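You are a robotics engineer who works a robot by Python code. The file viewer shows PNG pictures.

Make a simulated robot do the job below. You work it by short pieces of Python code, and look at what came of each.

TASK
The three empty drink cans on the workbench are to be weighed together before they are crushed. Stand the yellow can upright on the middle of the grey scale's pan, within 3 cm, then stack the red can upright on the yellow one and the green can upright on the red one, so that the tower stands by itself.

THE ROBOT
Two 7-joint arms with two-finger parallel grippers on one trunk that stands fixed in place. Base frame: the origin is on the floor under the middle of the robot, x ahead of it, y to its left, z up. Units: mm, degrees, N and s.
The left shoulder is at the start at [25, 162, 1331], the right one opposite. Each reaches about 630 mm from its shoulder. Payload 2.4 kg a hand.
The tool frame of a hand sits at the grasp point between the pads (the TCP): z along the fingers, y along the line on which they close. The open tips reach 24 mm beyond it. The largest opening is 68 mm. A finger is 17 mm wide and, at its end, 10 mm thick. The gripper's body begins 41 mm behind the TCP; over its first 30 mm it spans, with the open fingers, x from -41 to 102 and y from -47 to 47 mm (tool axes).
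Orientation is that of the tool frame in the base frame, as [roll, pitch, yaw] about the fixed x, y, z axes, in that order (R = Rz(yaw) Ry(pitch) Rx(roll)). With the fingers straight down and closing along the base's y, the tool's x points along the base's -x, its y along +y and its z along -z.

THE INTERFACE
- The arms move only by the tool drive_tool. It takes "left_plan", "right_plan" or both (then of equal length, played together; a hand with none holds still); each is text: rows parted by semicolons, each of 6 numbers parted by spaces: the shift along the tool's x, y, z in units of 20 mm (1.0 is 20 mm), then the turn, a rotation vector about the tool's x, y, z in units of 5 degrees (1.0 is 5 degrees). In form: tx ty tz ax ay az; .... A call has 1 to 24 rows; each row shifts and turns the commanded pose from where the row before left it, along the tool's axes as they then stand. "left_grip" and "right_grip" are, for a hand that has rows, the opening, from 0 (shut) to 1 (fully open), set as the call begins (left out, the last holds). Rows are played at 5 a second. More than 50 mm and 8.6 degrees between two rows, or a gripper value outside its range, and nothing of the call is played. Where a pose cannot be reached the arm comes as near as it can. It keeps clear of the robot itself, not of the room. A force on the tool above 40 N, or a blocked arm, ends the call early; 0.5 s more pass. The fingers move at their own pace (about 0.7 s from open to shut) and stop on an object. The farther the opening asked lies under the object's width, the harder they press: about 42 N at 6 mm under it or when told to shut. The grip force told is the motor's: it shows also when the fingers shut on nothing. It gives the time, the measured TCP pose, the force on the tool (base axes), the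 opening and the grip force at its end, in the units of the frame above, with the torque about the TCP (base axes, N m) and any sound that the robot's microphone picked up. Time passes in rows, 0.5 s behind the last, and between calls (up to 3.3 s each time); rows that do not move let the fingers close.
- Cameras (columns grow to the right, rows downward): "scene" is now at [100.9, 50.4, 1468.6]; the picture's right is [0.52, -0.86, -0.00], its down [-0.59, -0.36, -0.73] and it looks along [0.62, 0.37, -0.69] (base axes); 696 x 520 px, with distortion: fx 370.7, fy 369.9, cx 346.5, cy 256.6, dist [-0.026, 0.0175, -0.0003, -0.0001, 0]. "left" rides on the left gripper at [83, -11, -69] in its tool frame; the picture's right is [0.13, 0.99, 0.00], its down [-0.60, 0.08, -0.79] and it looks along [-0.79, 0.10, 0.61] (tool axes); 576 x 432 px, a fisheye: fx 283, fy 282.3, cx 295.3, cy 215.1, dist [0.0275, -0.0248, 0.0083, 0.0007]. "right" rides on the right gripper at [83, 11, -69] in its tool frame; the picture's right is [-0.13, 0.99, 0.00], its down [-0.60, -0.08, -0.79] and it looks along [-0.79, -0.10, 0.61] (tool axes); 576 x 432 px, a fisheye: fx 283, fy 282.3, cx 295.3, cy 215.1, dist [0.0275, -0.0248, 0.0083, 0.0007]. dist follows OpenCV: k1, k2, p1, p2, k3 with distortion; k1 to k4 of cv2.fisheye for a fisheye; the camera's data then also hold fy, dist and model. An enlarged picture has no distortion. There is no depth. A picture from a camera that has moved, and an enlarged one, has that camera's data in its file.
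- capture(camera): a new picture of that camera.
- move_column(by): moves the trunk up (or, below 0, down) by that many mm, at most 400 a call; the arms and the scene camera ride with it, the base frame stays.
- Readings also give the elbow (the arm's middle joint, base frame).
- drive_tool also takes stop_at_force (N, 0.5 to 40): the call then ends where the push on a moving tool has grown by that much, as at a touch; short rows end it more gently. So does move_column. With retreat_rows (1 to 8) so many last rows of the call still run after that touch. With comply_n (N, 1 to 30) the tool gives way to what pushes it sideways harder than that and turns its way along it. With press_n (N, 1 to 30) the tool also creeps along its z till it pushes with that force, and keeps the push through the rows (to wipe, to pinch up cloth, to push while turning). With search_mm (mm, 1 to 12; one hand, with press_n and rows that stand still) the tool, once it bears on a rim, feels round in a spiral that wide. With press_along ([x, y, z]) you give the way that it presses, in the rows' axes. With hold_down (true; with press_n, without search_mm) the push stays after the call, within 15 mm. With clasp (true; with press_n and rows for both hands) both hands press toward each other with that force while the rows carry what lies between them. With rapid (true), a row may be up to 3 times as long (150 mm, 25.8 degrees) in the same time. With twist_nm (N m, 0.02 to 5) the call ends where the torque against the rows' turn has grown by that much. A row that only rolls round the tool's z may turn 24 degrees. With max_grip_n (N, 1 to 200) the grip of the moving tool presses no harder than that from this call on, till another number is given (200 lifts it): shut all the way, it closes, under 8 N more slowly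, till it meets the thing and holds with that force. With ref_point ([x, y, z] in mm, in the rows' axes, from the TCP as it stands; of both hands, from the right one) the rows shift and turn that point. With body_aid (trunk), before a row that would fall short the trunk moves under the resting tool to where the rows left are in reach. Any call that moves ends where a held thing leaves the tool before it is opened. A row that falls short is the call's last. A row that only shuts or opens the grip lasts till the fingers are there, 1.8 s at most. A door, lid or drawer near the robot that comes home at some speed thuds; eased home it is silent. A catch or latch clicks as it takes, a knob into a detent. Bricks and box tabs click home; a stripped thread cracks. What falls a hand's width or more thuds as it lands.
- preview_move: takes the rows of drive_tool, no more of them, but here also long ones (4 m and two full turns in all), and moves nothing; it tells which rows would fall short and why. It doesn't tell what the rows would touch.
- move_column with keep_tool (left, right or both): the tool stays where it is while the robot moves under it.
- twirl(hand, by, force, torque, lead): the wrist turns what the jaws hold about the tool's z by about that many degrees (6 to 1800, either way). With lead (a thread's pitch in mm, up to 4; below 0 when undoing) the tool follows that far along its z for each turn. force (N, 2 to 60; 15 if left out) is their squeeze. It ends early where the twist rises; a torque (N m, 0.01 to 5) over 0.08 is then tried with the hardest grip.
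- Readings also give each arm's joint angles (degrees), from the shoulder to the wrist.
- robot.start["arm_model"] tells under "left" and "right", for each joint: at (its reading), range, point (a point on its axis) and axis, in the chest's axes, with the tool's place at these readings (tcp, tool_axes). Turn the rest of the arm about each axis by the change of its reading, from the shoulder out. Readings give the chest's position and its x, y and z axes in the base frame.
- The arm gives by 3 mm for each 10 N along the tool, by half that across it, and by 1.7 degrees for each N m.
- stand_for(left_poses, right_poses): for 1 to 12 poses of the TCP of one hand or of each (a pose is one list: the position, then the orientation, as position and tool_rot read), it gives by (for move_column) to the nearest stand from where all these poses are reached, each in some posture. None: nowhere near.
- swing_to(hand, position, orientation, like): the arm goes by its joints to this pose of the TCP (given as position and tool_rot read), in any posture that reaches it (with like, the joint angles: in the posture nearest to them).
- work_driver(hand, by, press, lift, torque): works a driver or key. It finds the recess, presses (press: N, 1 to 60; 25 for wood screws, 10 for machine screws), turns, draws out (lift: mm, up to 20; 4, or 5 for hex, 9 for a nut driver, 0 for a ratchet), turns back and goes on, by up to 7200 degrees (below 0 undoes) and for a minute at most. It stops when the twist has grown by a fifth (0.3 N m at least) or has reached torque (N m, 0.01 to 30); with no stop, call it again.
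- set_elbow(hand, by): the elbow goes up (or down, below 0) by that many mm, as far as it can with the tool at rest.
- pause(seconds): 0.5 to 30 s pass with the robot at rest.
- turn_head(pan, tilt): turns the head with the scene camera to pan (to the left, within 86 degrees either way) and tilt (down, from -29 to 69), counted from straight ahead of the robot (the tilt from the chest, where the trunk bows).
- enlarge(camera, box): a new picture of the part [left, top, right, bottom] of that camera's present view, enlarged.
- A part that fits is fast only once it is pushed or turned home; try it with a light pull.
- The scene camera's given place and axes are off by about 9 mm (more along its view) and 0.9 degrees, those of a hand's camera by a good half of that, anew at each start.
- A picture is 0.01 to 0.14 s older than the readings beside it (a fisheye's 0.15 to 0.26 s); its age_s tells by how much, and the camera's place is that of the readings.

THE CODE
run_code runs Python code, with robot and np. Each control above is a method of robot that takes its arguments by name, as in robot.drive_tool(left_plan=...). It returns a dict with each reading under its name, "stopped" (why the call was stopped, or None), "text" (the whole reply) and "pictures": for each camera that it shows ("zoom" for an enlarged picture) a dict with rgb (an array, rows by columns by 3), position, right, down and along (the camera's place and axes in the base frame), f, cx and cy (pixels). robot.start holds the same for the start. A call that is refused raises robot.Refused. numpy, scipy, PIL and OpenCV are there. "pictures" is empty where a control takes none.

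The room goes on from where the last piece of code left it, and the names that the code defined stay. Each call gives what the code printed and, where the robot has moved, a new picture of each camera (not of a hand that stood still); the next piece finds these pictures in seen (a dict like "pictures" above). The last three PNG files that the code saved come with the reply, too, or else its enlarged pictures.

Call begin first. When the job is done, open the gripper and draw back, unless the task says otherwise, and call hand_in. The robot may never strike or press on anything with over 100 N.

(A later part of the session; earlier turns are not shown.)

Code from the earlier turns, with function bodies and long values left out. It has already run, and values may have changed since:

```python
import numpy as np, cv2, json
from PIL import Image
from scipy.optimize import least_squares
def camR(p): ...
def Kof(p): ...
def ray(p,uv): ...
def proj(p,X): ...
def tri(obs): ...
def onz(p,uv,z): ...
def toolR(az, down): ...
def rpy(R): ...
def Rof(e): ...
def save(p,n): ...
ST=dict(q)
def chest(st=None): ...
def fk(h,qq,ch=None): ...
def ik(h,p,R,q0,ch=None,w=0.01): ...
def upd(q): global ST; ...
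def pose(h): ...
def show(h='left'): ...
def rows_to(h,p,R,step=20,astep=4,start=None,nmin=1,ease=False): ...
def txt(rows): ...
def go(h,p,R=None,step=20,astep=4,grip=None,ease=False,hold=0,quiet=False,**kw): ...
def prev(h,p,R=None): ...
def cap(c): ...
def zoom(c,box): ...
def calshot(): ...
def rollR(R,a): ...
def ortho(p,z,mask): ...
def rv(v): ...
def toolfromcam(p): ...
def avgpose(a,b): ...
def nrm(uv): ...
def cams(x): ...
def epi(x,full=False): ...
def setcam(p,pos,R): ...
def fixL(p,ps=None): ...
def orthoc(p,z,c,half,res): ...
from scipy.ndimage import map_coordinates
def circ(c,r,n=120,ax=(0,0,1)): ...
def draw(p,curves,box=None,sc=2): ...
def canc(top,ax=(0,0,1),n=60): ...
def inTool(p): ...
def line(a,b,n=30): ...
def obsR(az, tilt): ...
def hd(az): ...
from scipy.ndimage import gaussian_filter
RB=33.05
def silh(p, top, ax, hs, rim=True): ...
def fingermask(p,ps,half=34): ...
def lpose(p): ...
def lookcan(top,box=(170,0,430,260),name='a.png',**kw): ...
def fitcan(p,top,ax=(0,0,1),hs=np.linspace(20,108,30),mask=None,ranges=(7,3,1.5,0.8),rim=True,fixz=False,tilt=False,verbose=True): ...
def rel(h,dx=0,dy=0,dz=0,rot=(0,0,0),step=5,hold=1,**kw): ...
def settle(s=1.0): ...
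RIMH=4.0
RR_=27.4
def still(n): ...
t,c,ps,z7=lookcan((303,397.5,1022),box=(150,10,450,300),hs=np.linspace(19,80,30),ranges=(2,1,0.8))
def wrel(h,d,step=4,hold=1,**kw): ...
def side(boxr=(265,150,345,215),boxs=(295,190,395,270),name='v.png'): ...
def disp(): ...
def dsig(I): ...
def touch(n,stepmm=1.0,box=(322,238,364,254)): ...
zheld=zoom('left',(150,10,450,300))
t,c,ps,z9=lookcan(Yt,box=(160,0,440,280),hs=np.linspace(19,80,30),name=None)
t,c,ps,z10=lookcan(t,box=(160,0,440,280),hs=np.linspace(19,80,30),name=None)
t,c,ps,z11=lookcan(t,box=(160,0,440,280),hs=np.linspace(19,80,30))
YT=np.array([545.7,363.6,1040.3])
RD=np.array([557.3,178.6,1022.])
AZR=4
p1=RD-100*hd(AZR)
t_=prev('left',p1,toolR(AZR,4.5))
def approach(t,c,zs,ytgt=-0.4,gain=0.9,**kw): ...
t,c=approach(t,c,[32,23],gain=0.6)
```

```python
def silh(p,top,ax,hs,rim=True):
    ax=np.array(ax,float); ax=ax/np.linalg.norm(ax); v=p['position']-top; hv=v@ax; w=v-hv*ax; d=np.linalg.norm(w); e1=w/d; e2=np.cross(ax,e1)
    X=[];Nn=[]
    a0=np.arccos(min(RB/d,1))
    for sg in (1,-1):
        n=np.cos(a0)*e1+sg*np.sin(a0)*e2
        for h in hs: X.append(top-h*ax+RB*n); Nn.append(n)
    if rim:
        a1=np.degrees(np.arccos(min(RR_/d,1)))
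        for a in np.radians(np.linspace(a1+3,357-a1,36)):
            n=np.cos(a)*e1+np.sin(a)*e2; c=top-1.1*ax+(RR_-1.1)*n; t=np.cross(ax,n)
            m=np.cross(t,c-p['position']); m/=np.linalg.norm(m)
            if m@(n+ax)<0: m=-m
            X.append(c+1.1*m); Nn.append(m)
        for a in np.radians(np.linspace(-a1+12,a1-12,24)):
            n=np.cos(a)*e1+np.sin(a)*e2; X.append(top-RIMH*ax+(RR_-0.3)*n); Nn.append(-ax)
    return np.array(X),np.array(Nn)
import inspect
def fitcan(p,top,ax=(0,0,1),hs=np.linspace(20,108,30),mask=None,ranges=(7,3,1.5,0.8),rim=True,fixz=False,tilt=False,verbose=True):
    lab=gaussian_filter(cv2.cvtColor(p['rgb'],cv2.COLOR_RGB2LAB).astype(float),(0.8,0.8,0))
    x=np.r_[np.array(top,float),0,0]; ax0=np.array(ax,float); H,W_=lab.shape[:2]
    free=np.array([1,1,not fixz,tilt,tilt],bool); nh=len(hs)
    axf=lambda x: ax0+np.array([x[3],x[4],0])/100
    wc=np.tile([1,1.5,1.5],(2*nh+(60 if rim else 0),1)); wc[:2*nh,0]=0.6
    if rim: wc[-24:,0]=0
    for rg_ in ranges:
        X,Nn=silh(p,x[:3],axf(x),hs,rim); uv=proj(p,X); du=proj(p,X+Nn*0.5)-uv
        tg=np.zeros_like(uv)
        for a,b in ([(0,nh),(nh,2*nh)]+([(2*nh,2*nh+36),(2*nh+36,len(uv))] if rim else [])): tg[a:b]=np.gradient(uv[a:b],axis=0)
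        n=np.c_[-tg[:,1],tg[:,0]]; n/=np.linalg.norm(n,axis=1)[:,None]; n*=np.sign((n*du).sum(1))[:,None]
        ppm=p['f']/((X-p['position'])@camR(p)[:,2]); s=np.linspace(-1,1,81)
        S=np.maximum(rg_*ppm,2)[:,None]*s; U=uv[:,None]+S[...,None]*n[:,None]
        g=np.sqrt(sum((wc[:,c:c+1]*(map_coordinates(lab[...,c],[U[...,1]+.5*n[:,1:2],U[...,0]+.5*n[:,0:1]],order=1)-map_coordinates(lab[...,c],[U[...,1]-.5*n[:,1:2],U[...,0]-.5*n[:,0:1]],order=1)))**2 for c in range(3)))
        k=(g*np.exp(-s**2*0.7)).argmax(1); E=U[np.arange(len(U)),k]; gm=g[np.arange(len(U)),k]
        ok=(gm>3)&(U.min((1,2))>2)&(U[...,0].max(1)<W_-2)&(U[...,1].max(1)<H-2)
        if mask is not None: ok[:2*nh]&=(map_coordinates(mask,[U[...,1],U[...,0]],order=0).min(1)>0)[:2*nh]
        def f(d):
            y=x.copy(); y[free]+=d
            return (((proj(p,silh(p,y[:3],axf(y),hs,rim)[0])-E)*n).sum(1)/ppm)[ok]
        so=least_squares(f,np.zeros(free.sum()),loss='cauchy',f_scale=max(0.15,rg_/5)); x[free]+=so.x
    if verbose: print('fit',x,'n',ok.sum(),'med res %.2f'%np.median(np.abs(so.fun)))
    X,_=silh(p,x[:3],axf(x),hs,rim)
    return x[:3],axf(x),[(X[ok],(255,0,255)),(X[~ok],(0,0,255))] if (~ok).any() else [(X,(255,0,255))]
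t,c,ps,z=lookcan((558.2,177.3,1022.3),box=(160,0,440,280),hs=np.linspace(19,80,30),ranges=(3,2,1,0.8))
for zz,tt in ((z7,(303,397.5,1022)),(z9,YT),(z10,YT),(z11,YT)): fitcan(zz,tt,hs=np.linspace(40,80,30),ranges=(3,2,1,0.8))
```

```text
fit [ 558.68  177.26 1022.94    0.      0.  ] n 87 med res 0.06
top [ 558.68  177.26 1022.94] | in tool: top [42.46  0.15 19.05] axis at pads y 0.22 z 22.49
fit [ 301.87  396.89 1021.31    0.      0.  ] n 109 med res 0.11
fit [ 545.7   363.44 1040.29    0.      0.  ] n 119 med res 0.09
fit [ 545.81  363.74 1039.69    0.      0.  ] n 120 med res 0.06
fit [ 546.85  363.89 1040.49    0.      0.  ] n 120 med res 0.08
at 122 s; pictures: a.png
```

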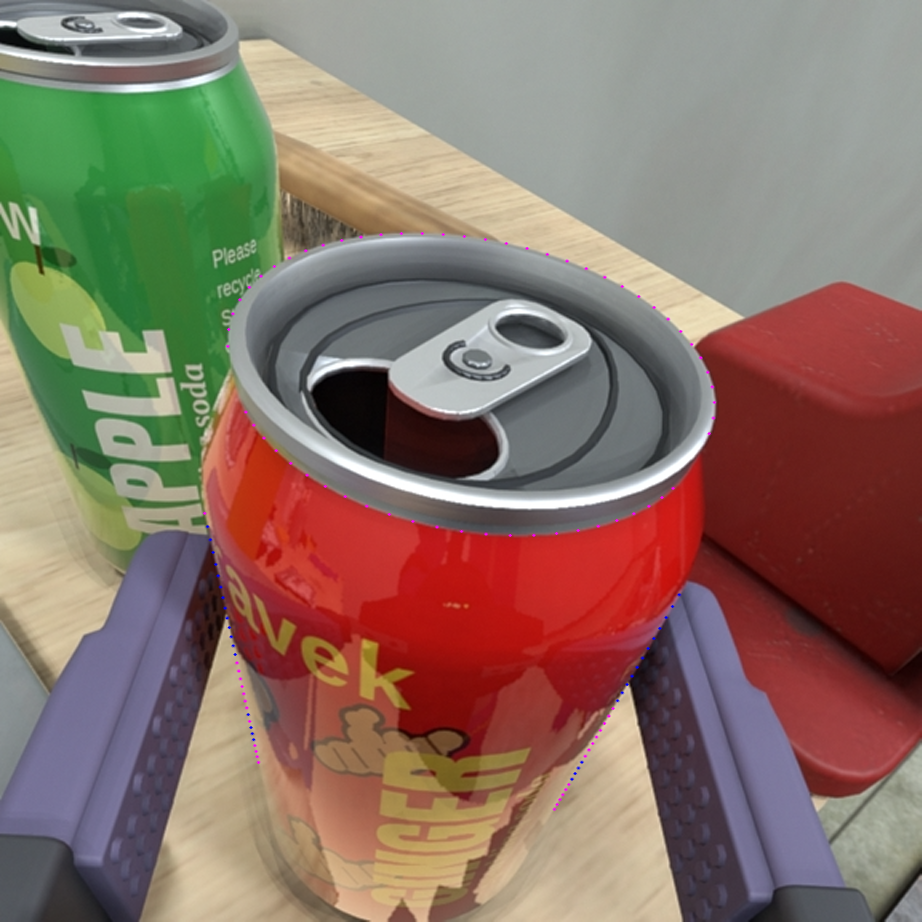

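```python
def inhand(name='a.png',z=None,init=(42,-0.5,7),**kw):
    z=inTool(z or zoom('left',(150,10,450,300))); up=pose('left')[1].T@[0,0,1]
    t,ax,cv_=fitcan(z,init,ax=up,hs=np.linspace(19,80,30),mask=fingermask(z,(np.zeros(3),np.eye(3)),32.4),ranges=(4,2,1,0.8),**kw)
    if name: Image.fromarray(draw(z,cv_,sc=1.6)).save(name)
    return t
print('yellow held'); inhand(None,zheld)
rel('left',dy=0.5,dz=12,step=2); settle()
h=inhand()
if abs(h[1])<1.6 and 3<h[2]<11:
    q=upd(robot.drive_tool(left_plan=still(8),left_grip=0,max_grip_n=4)); settle(); show()
    HR=inhand(); PG_R=pose('left')
```

```text
yellow held
fit [42.2  -0.17  6.55  0.    0.  ] n 92 med res 0.07
left t 123.2 p [548.3 176.1 982.2] az 4.11 down 4.70 ytilt -0.14 F [0.0, 0.7, 0.2] open 67.9 gf 0.1 
   q [37.5, 27.1, -40.8, 78.5, -39.3, -33.2, -99.4] elb [175.8, 257.7, 1011.4] chest [22.3, 0.0, 1186.2] stopped None
fit [41.71  0.36  7.7   0.    0.  ] n 76 med res 0.04
left t 127.4 p [548.3 175.9 981.9] az 4.11 down 4.49 ytilt -0.24 F [1.0, 0.3, 0.7] open 64.0 gf 5.1 
   q [37.4, 26.8, -40.6, 78.2, -40.1, -32.9, -98.9] elb [174.7, 254.2, 1011.1] chest [22.1, -0.1, 1186.2] stopped None
fit [41.93 -0.27  6.95  0.    0.  ] n 78 med res 0.07
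at 127 s; pictures: scene, left, a.png
```

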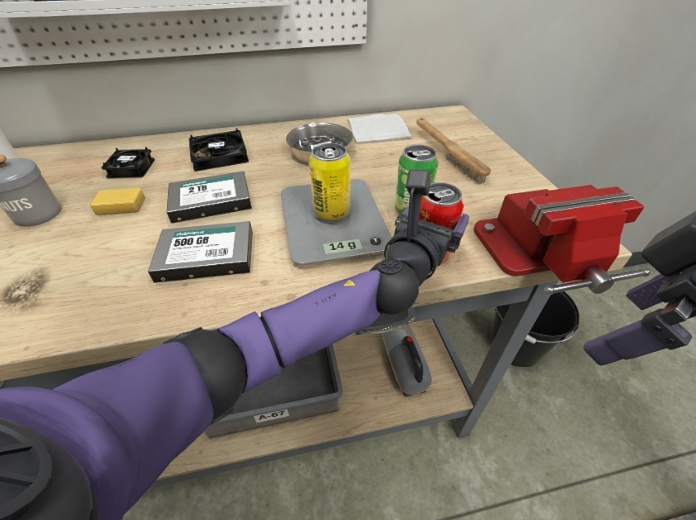

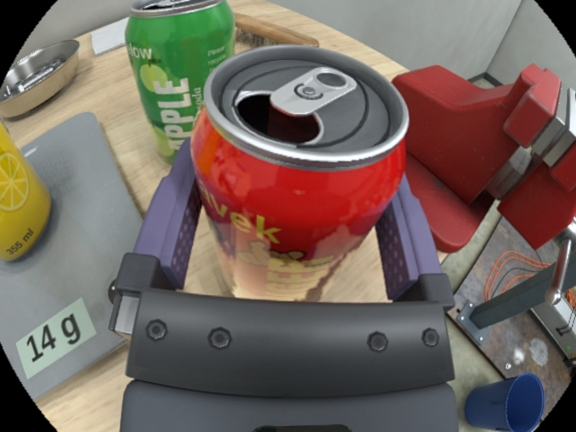

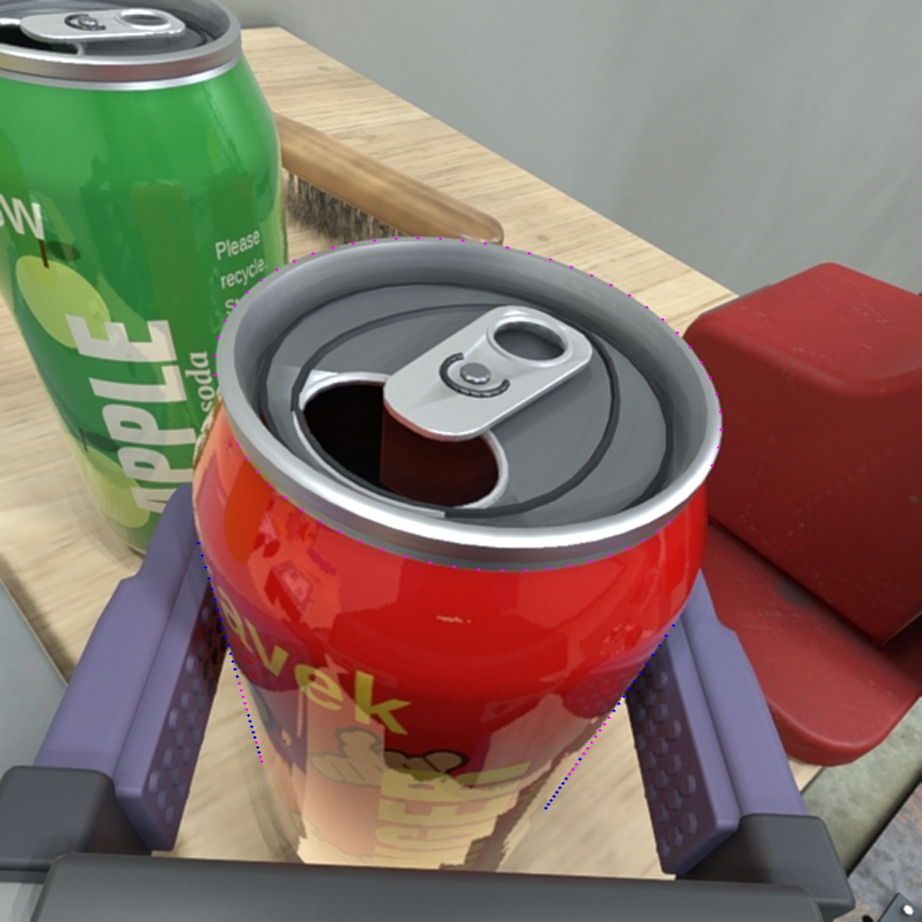

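```python
refS=zoom('scene',(295,125,370,225)); refR=zoom('right',(265,180,345,300))
pg,Rg=pose('left')
t_=prev('left',pg+[-5,0,175],Rg); print(t_)
go('left',pg+[-5,0,175],Rg,step=15,ease=True)
pt=np.array([536.8,359.5,1146.]); Rt=toolR(21.7,4.6)
t_=prev('left',pt,Rt); print(t_)
if 'every row' in t_ and ST['left_opening']>60 and ST['left_position'][2]>1150:
    go('left',pt,Rt,step=14,ease=True)
settle(); show(); h=inhand(None)
a,b=side((255,195,355,320),(285,70,385,200))
```

```text
every row is in reach
left t 131.5 p [ 544.1  176.7 1157.8] az 4.01 down 4.49 ytilt -0.28 F [0.4, 0.0, -0.5] open 64.0 gf 5.5 
   q [59.9, 37.7, -44.6, 99.6, -0.5, -56.5, -124.1] elb [212.9, 293.9, 1088.5] chest [22.4, 0.2, 1186.2] stopped None
   err [0.8 0.8 0.9] rot err [-0.1   0.    0.05]
every row is in reach
left t 136.7 p [ 534.8  358.9 1144.9] az 21.70 down 4.90 ytilt 0.09 F [0.4, 0.4, -0.2] open 64.0 gf 5.0 
   q [54.0, 53.9, -35.6, 88.6, 1.4, -47.1, -120.5] elb [166.5, 348.1, 1103.6] chest [22.0, 0.9, 1185.9] stopped None
   err [-2.  -0.6 -1.1] rot err [-0.   -0.3  -0.09]
left t 137.7 p [ 534.9  358.8 1144.8] az 21.49 down 5.10 ytilt 0.12 F [-0.3, 0.2, 0.3] open 64.0 gf 5.1 
   q [54.0, 53.9, -35.6, 88.6, 1.4, -47.0, -120.5] elb [166.5, 348.1, 1103.6] chest [22.0, 0.9, 1185.9] stopped None
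fit [40.43  0.3   8.53  0.    0.  ] n 93 med res 0.14
at 138 s; pictures: scene, left, v.png
```

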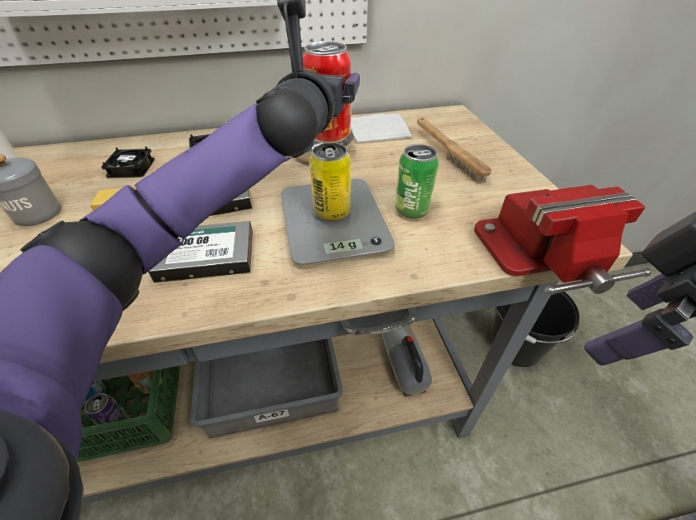

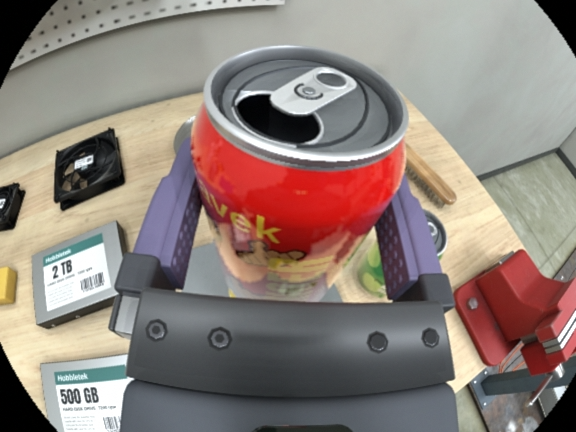

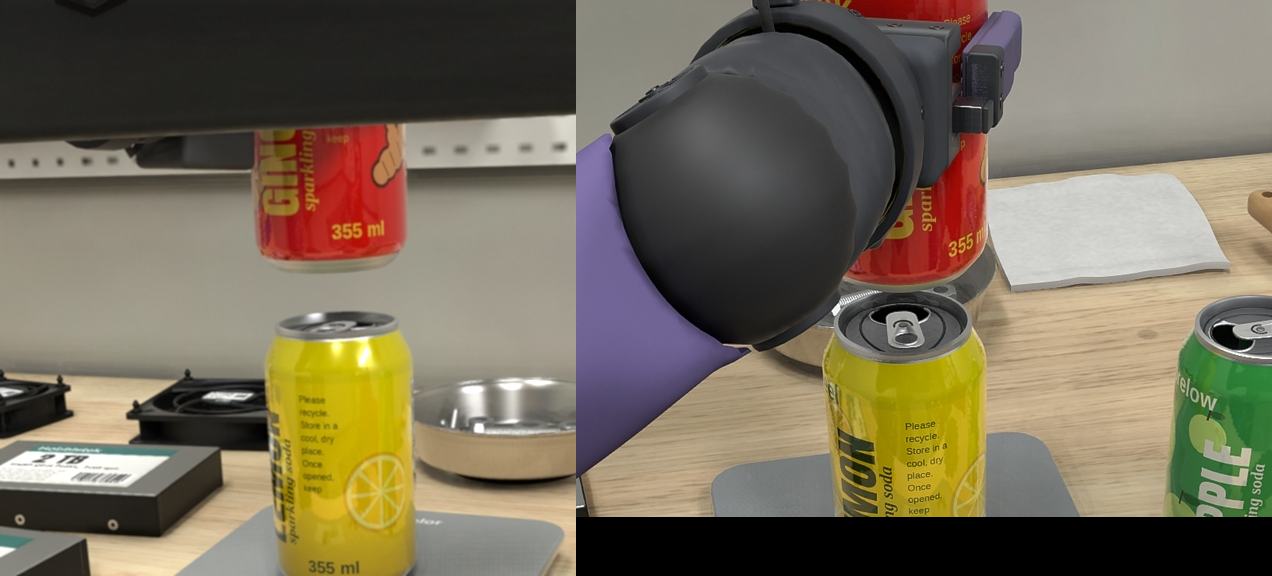

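```python
def zoomat(c,X,half):
    p=cap(c); uv=proj(p,np.array(X,float))[0]; r_=half*p['f']/np.linalg.norm(p['position']-X)*1.15
    return zoom(c,(uv[0]-r_,uv[1]-r_,uv[0]+r_,uv[1]+r_))
def vert(p,C,hw=55,hh=70,res=0.2):
    C=np.array(C,float); w=C-p['position']; w[2]=0; w/=np.linalg.norm(w); e=np.array([w[1],-w[0],0])
    u,v=np.meshgrid(np.arange(-hw,hw,res),np.arange(hh,-hh,-res))
    W=C+u[...,None]*e+v[...,None]*np.array([0,0,1.])
    uv=proj(p,W.reshape(-1,3)).reshape(*u.shape,2).astype(np.float32)
    return cv2.remap(p['rgb'],uv[...,0],uv[...,1],cv2.INTER_CUBIC),e
def joint(C,name='j.png',half=70,lines=None):
    out=[];res={}
    for c in ('right','scene'):
        z=zoomat(c,np.array(C,float),half); I,e=vert(z,C); res[c]=(I,e,z); J_=I.copy()
        for k in range(0,I.shape[1],25): J_[:6 if k%50 else 12,k]=255
        out.append(J_)
    Image.fromarray(np.hstack(out)).save(name); return res
wrel('left',(0.8,0.3,-16),step=3); settle(); show()
JJ=joint(YT); print(JJ['right'][1],JJ['scene'][1])
```

```text
left t 139.3 p [ 537.   359.1 1128.3] az 21.60 down 5.00 ytilt 0.10 F [-0.5, 0.4, -0.3] open 64.0 gf 5.2 
   q [51.5, 53.1, -35.4, 87.5, -1.8, -45.2, -118.0] elb [166.3, 343.0, 1094.7] chest [22.0, 0.9, 1185.9] stopped None
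left t 140.3 p [ 537.   359.  1128.3] az 21.60 down 5.10 ytilt 0.11 F [0.0, -0.3, -0.9] open 64.0 gf 5.0 
   q [51.5, 53.1, -35.4, 87.5, -1.7, -45.2, -118.0] elb [166.3, 343.0, 1094.7] chest [22.0, 0.9, 1185.9] stopped None
[ 0.92 -0.4   0.  ] [ 0.59 -0.81  0.  ]
at 140 s; pictures: scene, left, j.png
```

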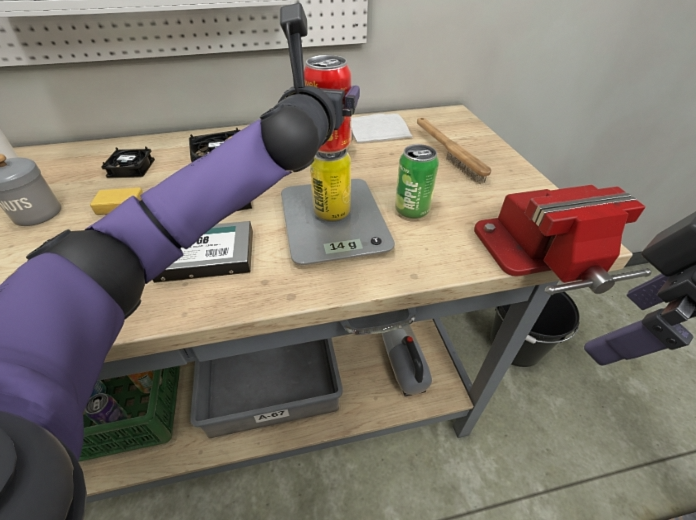

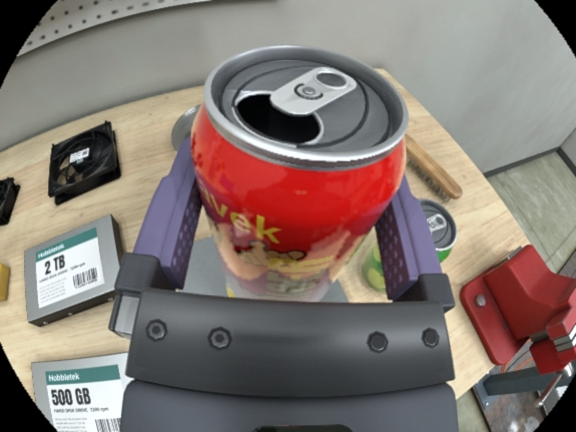

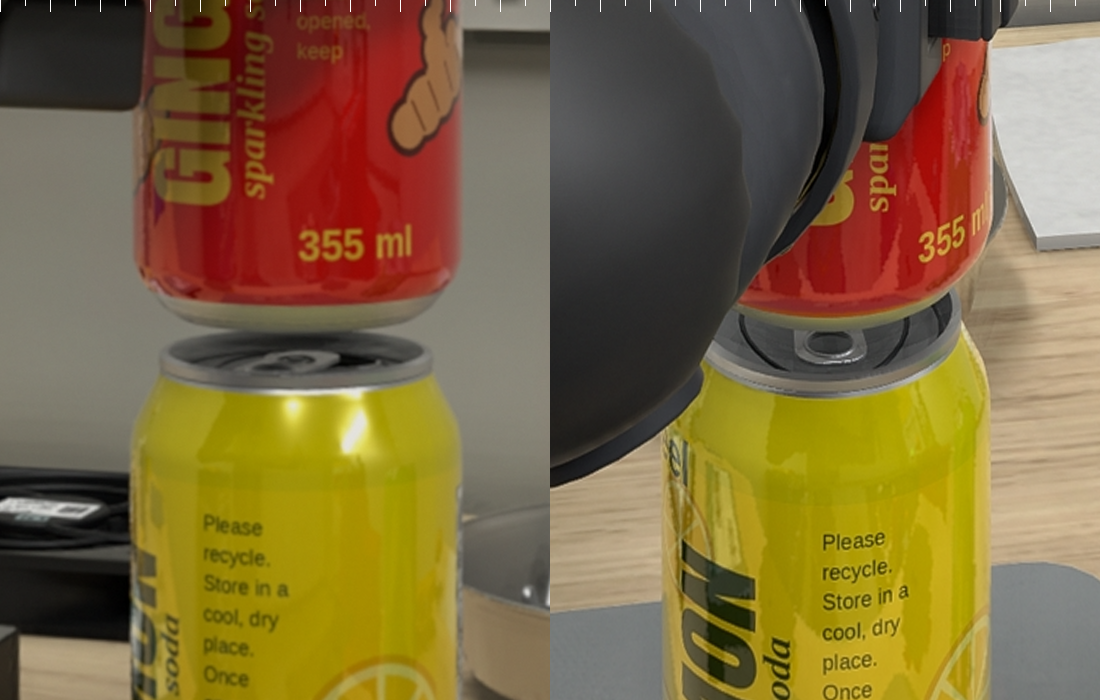

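```python
wrel('left',(-0.3,0.25,-5.5),step=1.5); q=settle(); print(q['left_mean force']); show()
JJ=joint(YT)
```

```text
left t 141.3 p [ 536.5  358.6 1123.7] az 21.70 down 4.90 ytilt 0.09 F [0.0, 0.7, -0.6] open 64.0 gf 5.1 
   q [50.7, 52.9, -35.3, 87.2, -2.8, -44.6, -117.2] elb [164.0, 341.9, 1093.9] chest [22.0, 0.9, 1185.9] stopped None
[0.12, -0.04, -0.53]
left t 142.3 p [ 536.5  358.5 1123.8] az 21.60 down 5.10 ytilt 0.11 F [-0.5, -0.4, -0.2] open 64.0 gf 5.5 
   q [50.7, 52.9, -35.3, 87.2, -2.8, -44.6, -117.2] elb [164.0, 341.9, 1093.9] chest [22.0, 0.9, 1185.9] stopped None
at 142 s; pictures: scene, left, j.png
```

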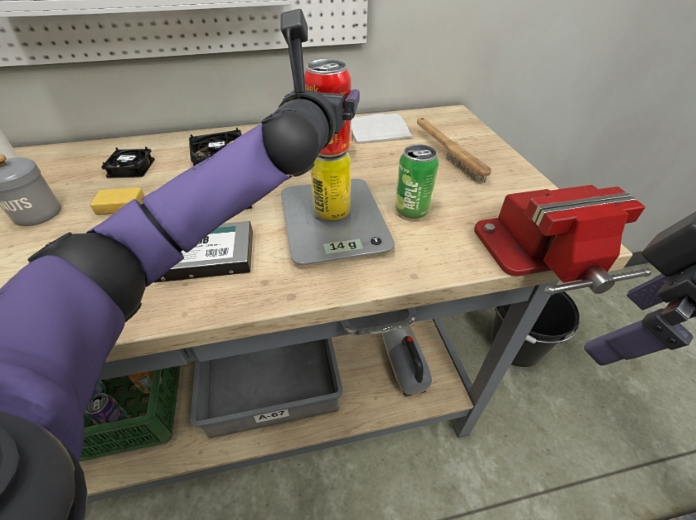

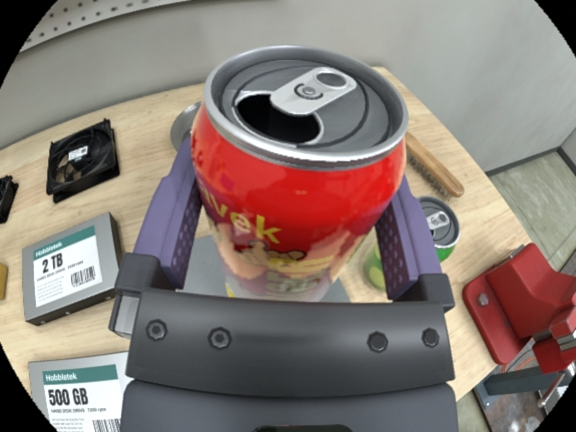

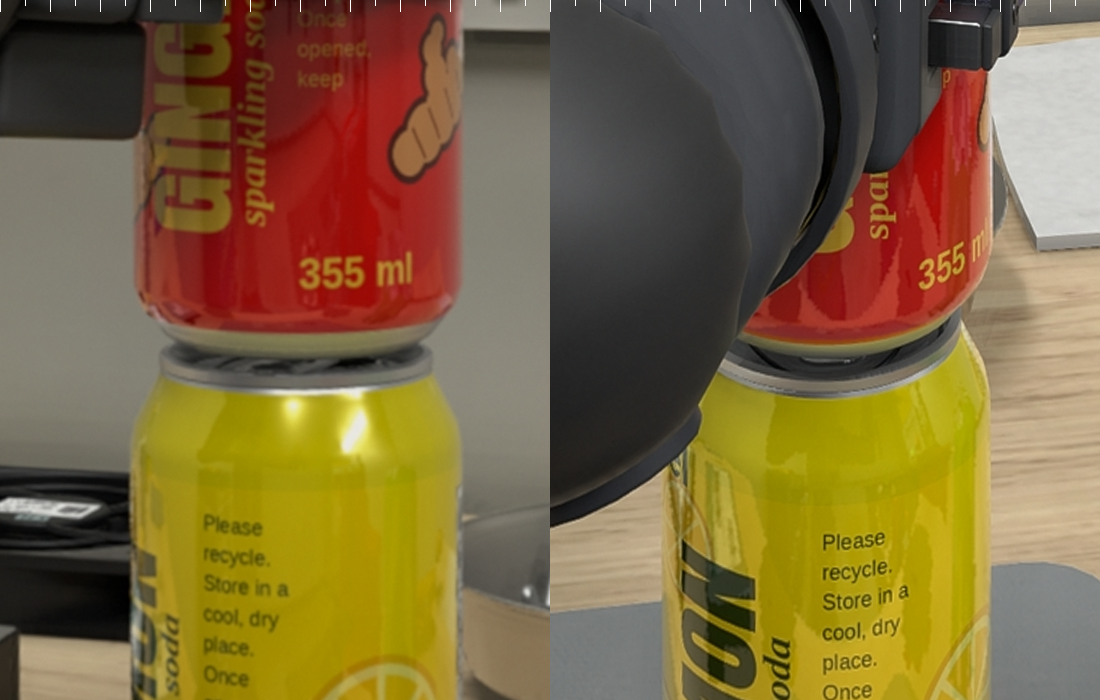

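```python
wrel('left',(-0.4,0.2,-0.8),step=1.5,hold=0); settle()
touch(9,0.7)
JJ=joint(YT)
```

```text
left t 143.0 p [ 537.7  360.3 1122.3] az 21.60 down 5.10 ytilt 0.11 F [-0.3, -1.2, -1.0] open 64.0 gf 5.2 
   q [50.4, 53.0, -35.2, 87.4, -3.0, -44.5, -116.9] elb [165.4, 341.2, 1090.3] chest [21.9, 1.0, 1185.9] stopped None
left t 144.4 p [ 537.8  360.3 1122.1] az 21.60 down 5.00 ytilt 0.10 F [0.6, -0.5, -0.6] open 64.0 gf 4.8 
   q [50.4, 53.0, -35.2, 87.3, -3.0, -44.5, -116.9] elb [165.4, 341.2, 1090.3] chest [22.0, 0.9, 1185.9] stopped None
   mean F [0.15, 0.03, -0.06] disp change 0.000
left t 146.1 p [ 536.5  359.1 1121.1] az 21.60 down 4.90 ytilt 0.09 F [-0.9, -1.0, 0.1] open 64.0 gf 5.4 
   q [50.2, 52.9, -35.2, 87.1, -3.3, -44.3, -116.7] elb [162.3, 345.2, 1090.8] chest [22.0, 0.9, 1185.9] stopped None
   mean F [0.09, 0.15, -0.11] disp change 0.000
left t 147.6 p [ 536.5  358.9 1121.2] az 21.60 down 5.00 ytilt 0.10 F [-0.3, -0.1, 0.5] open 64.0 gf 5.5 
   q [50.2, 52.9, -35.2, 87.1, -3.2, -44.3, -116.7] elb [162.3, 345.2, 1090.8] chest [22.0, 0.9, 1185.9] stopped None
   mean F [0.02, -0.2, 0.0] disp change 0.000
left t 149.1 p [ 536.5  359.  1121.2] az 21.60 down 5.00 ytilt 0.10 F [-0.4, 0.4, -0.1] open 64.0 gf 4.8 
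   q [50.2, 52.9, -35.2, 87.1, -3.2, -44.3, -116.7] elb [162.3, 345.2, 1090.8] chest [22.0, 0.9, 1185.9] stopped None
   mean F [0.29, 0.08, 0.32] disp change 0.100
at 150 s; pictures: scene, d.png, j.png
```

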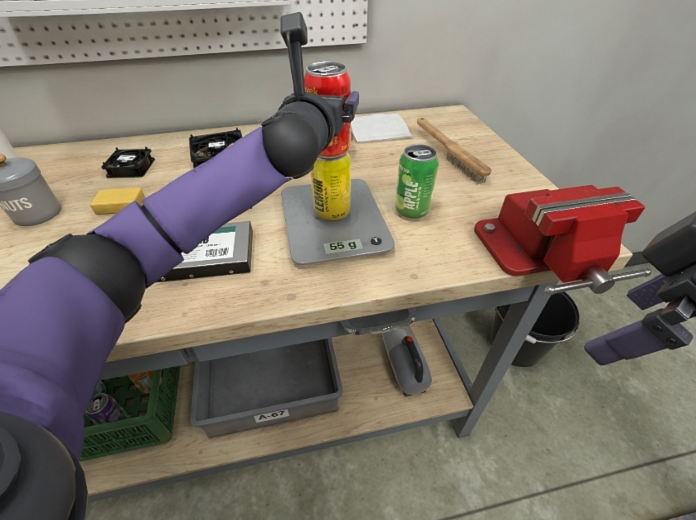

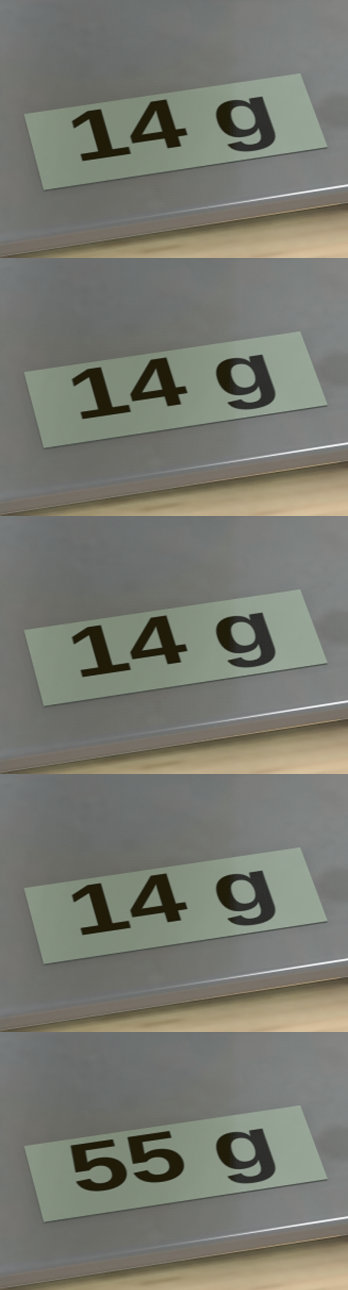

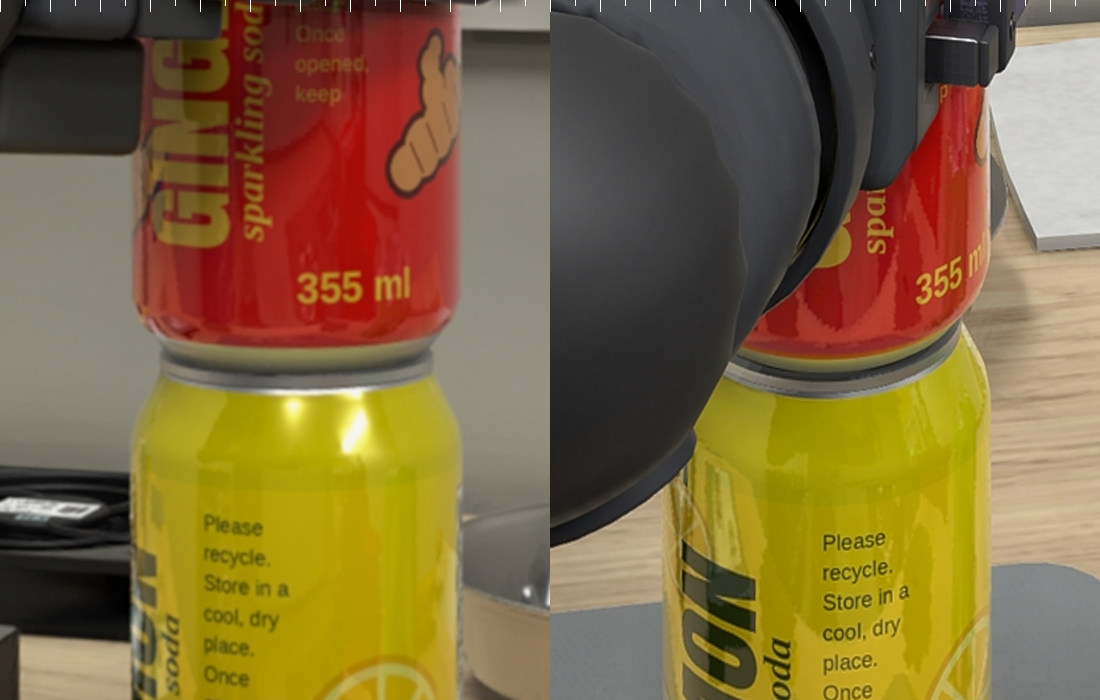

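```python
touch(1,0.4)
JJ=joint(YT,half=50); h=inhand(None,init=HR)
```

```text
left t 150.7 p [ 536.5  359.1 1120.7] az 21.60 down 4.80 ytilt 0.09 F [0.0, -0.9, 1.6] open 64.0 gf 5.2 
   q [50.1, 52.8, -35.1, 86.9, -3.5, -44.0, -116.5] elb [162.3, 345.2, 1090.8] chest [21.7, 0.7, 1186.0] stopped None
   mean F [-0.04, 0.12, 2.91] disp change 0.205
fit [41.15  0.76  7.96  0.    0.  ] n 91 med res 0.15
at 152 s; pictures: scene, d.png, j.png
```

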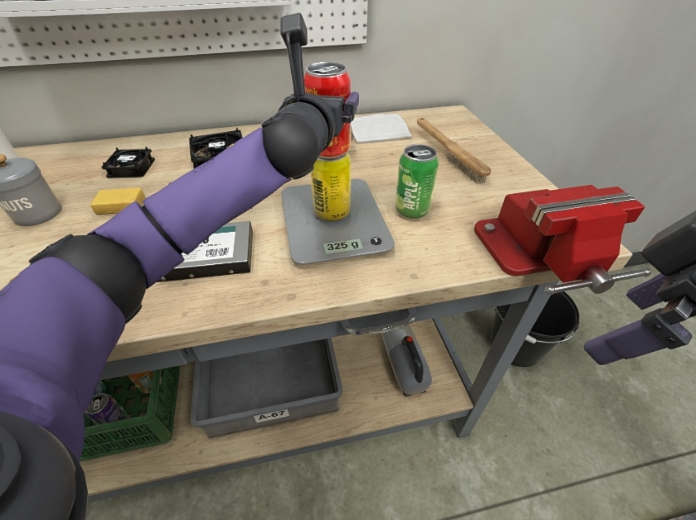

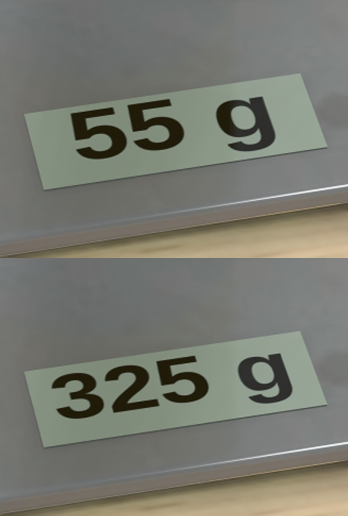

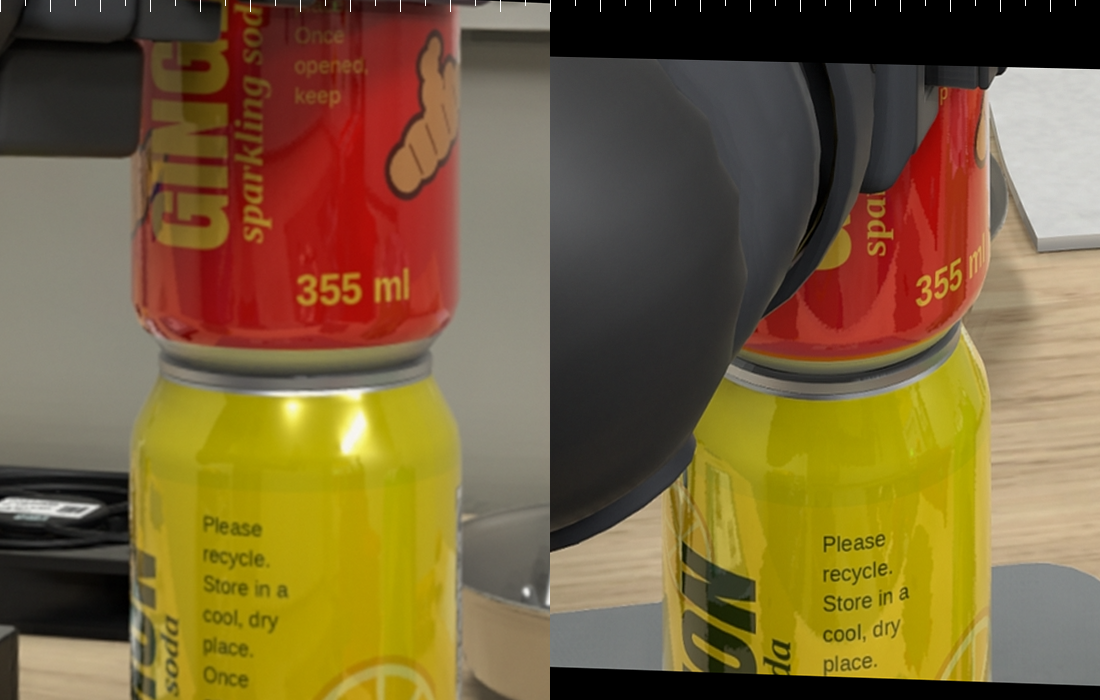

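```python
PR_PLACE=pose('left')
def lidshift(za,zb):
    g=lambda z: cv2.cvtColor(z['rgb'],cv2.COLOR_RGB2GRAY).astype(np.float32)
    r_=cv2.matchTemplate(g(zb),g(za)[185:320,200:400],cv2.TM_CCOEFF_NORMED); _,m,_,l=cv2.minMaxLoc(r_)
    k=80/za['f']; print('lid shift px',l[0]-200,l[1]-185,'~mm %.2f %.2f'%((l[0]-200)*k,(l[1]-185)*k),'score %.2f'%m)
zh=zoom('left',(150,10,450,300))
q=upd(robot.drive_tool(left_plan=still(5),left_grip=1)); settle(); show()
zo=zoom('left',(150,10,450,300)); lidshift(zh,zo)
JJ=joint(YT)
```

```text
left t 154.0 p [ 535.5  359.3 1119.1] az 21.79 down 4.90 ytilt 0.17 F [0.5, 0.4, 0.0] open 67.9 gf 0.0 
   q [49.9, 52.6, -35.1, 87.1, -3.9, -44.6, -116.3] elb [164.6, 342.3, 1091.7] chest [22.0, 0.9, 1185.9] stopped None
lid shift px 1 -8 ~mm 0.20 -1.62 score 0.98
at 154 s; pictures: scene, left, j.png
```

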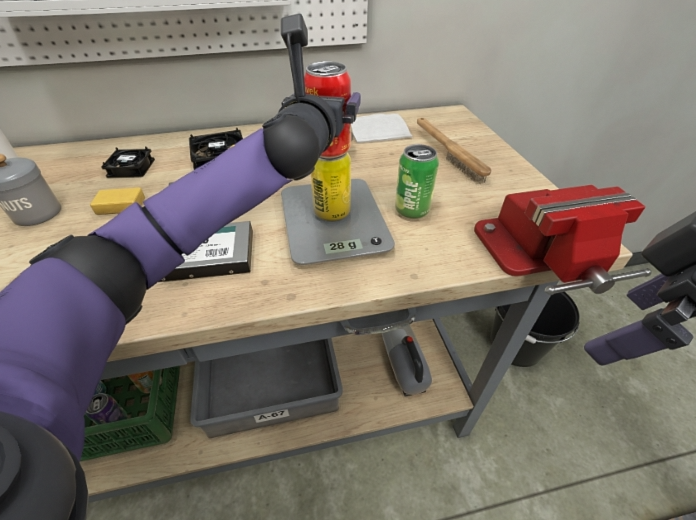

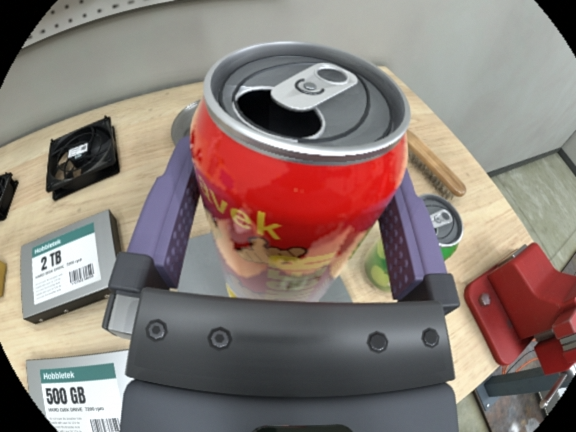

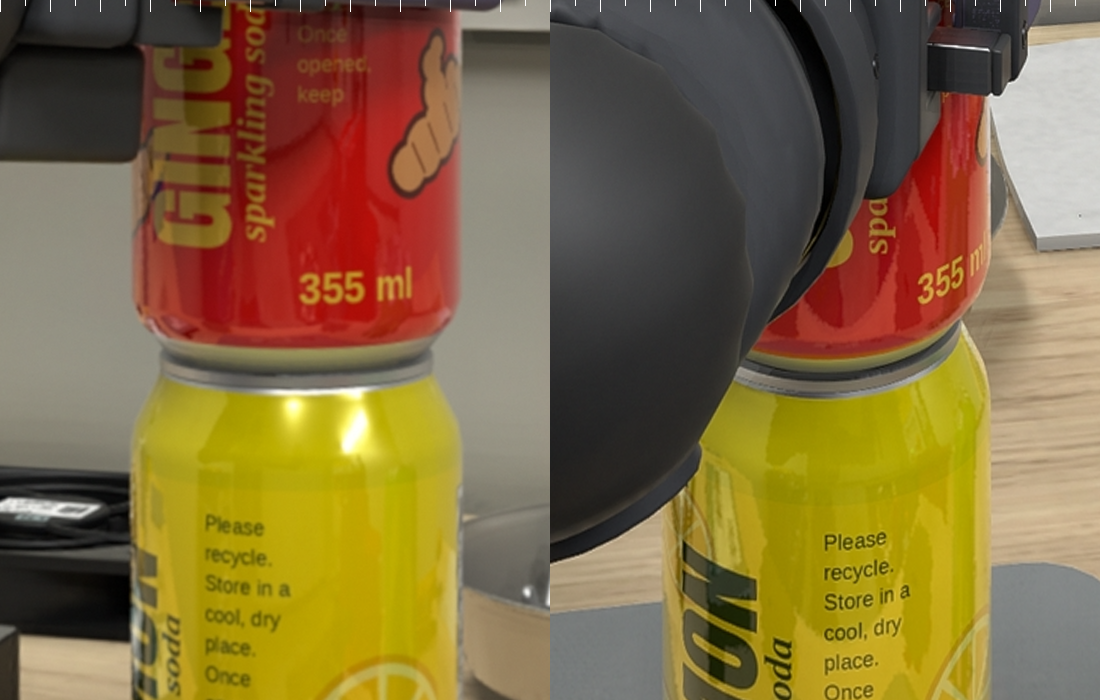

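```python
rel('left',dz=-8,step=1); settle()
RT=YT+[0,0,122]
t,c,ps,z=lookcan(RT,box=(160,0,440,280),hs=np.linspace(19,80,30),ranges=(3,2,1,.8),name=None)
if abs(c[1]+0.3)<1.3 and c[2]>16:
    rel('left',dy=0.5*(c[1]+0.3),dz=-16,step=2); settle()
    t,c,ps,z=lookcan(RT,box=(160,0,440,280),hs=np.linspace(19,80,30),ranges=(3,2,1,.8))
JJ=joint(YT)
```

```text
left t 156.0 p [ 528.1  355.9 1120.2] az 21.79 down 4.90 ytilt 0.17 F [-1.2, -0.1, -0.3] open 67.9 gf 0.1 
   q [48.4, 54.1, -34.5, 90.4, -3.8, -46.3, -115.4] elb [157.4, 348.2, 1092.5] chest [22.0, 0.9, 1185.9] stopped None
fit [ 547.12  362.93 1160.72    0.      0.  ] n 95 med res 0.13
top [ 547.12  362.93 1160.72] | in tool: top [42.37  1.09 16.28] axis at pads y 1.00 z 19.90
left t 159.1 p [ 514.   349.9 1120.9] az 21.89 down 4.90 ytilt 0.18 F [-0.2, -0.5, 0.1] open 67.9 gf 0.1 
   q [45.4, 56.5, -33.6, 96.7, -4.1, -49.9, -113.6] elb [147.7, 352.3, 1092.5] chest [21.8, 0.9, 1185.9] stopped None
fit [ 547.4   364.2  1160.56    0.      0.  ] n 116 med res 0.12
top [ 547.4   364.2  1160.56] | in tool: top [42.7  -0.73 33.06] axis at pads y -0.84 z 36.73
at 160 s; pictures: scene, left, a.png, j.png
```

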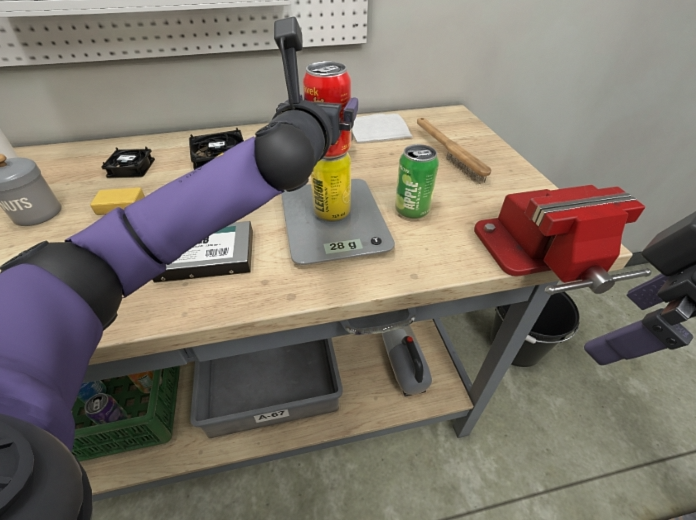

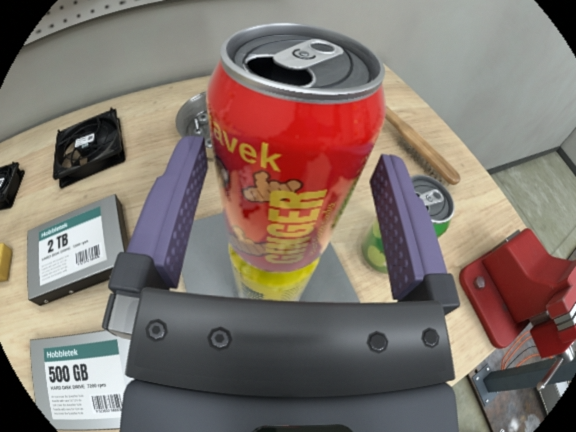

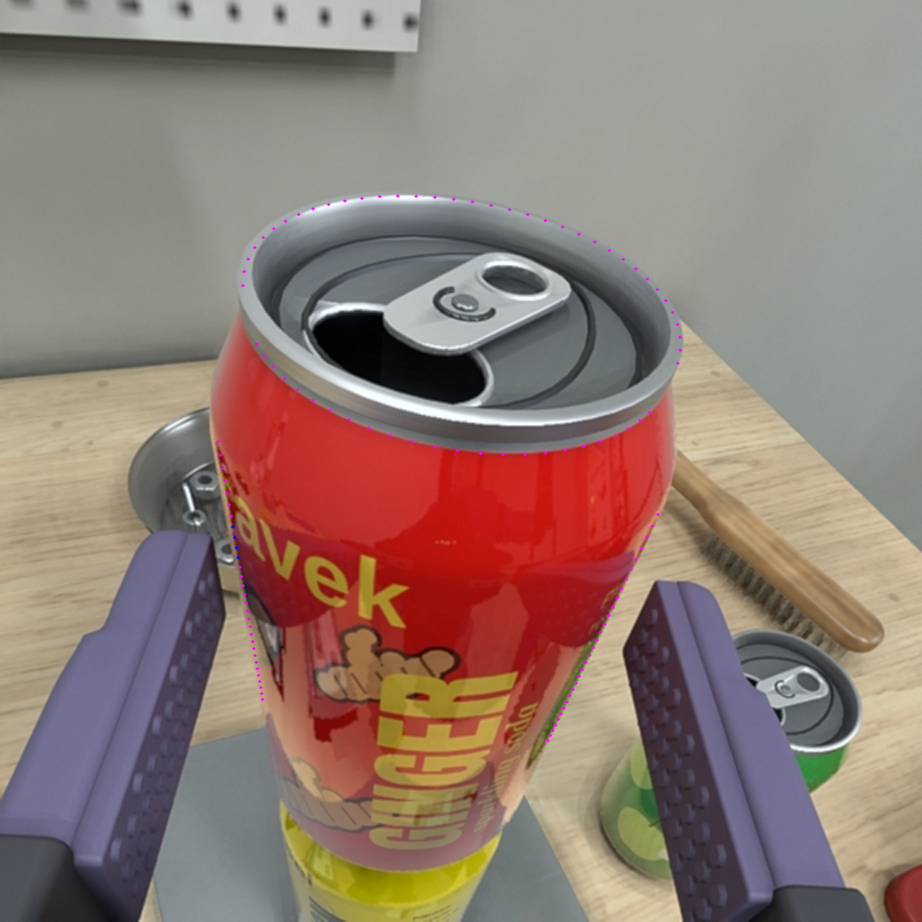

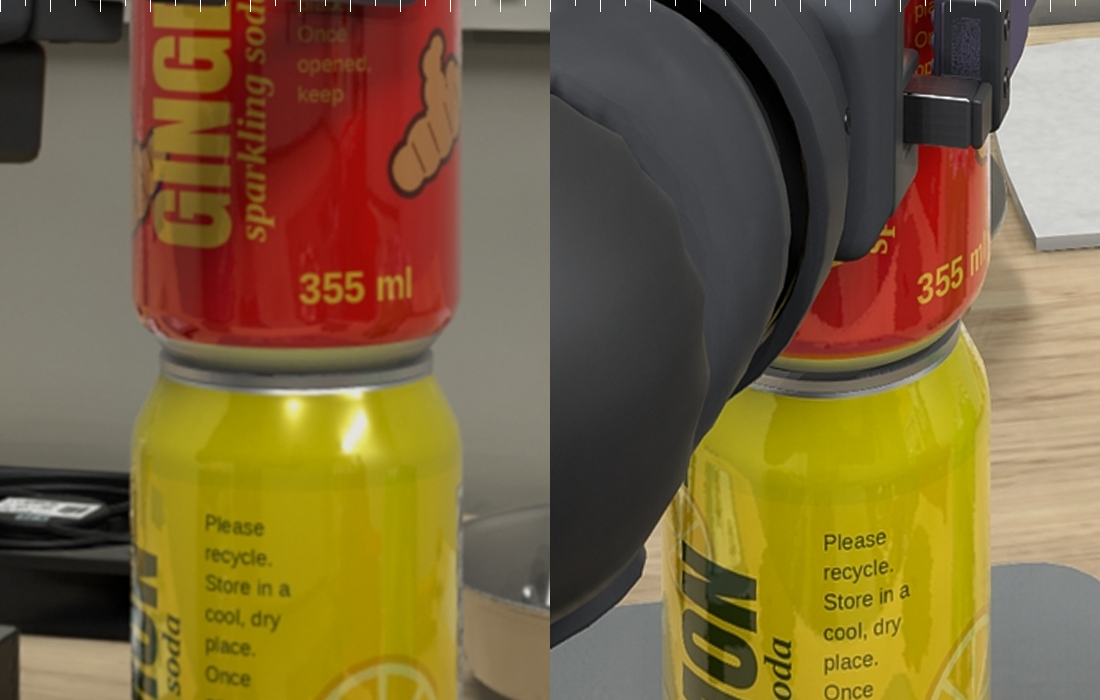

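```python
rel('left',dz=-20,step=4,hold=0); settle()
t,c,ps,z=lookcan(RT,box=(160,0,440,280),hs=np.linspace(19,100,30),ranges=(3,2,1,.8),name=None); RTm=[t]
rel('left',dz=-55,step=8,hold=0)
G=np.array([652.,255,1022]); AZG=8.5
pt=np.array([450,224,1110.]); t_=prev('left',pt,toolR(AZG,3)); print(t_)
if 'every row' in t_: go('left',pt,toolR(AZG,3),step=15,ease=True)
settle()
for tilt in (0,3,5,10):
  for off in (10,14):
    for zz in (982,990):
        p_=G-off*hd(AZG); p_[2]=zz
        print(tilt,off,zz,robot.stand_for(left_poses=[list(p_)+rpy(toolR(AZG,tilt))])['by'],end=' | ')
  print()
print(ST['trunk travel left (down, up)'])
```

```text
left t 161.4 p [ 495.7  341.5 1123.9] az 21.79 down 5.00 ytilt 0.20 F [-1.2, 0.5, 0.7] open 67.9 gf 0.1 
   q [41.9, 59.7, -32.4, 103.7, -4.1, -53.8, -111.4] elb [133.3, 361.2, 1094.0] chest [21.6, 0.9, 1185.9] stopped None
fit [ 547.44  364.24 1161.47    0.      0.  ] n 119 med res 0.13
top [ 547.44  364.24 1161.47] | in tool: top [42.62 -1.23 52.69] axis at pads y -1.35 z 56.34
left t 164.2 p [ 444.3  322.4 1127.9] az 21.89 down 4.90 ytilt 0.18 F [0.3, -0.6, -0.6] open 67.9 gf 0.0 
   q [30.3, 67.4, -26.4, 121.2, -4.9, -63.4, -105.6] elb [103.8, 378.2, 1104.0] chest [21.7, 1.7, 1187.0] stopped None
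every row is in reach
left t 167.5 p [ 447.8  222.8 1109.8] az 8.90 down 2.80 ytilt -0.03 F [-0.3, -0.6, -0.3] open 67.9 gf 0.1 
   q [33.3, 55.5, -35.1, 126.0, -12.8, -62.1, -110.2] elb [127.9, 350.5, 1068.0] chest [22.0, 1.3, 1187.0] stopped None
   err [-2.2 -1.2 -0.2] rot err [0.4  0.2  0.01]
0 10 982 -300.0 | 0 10 990 -300.0 | 0 14 982 -300.0 | 0 14 990 -300.0 | 
3 10 982 -300.0 | 3 10 990 -300.0 | 3 14 982 -300.0 | 3 14 990 -300.0 | 
5 10 982 -300.0 | 5 10 990 -200.0 | 5 14 982 -300.0 | 5 14 990 -200.0 | 
10 10 982 -200.0 | 10 10 990 -200.0 | 10 14 982 -200.0 | 10 14 990 -200.0 | 
[-399.0, 451.0]
at 169 s; pictures: scene, left, 315_zoom.png
```

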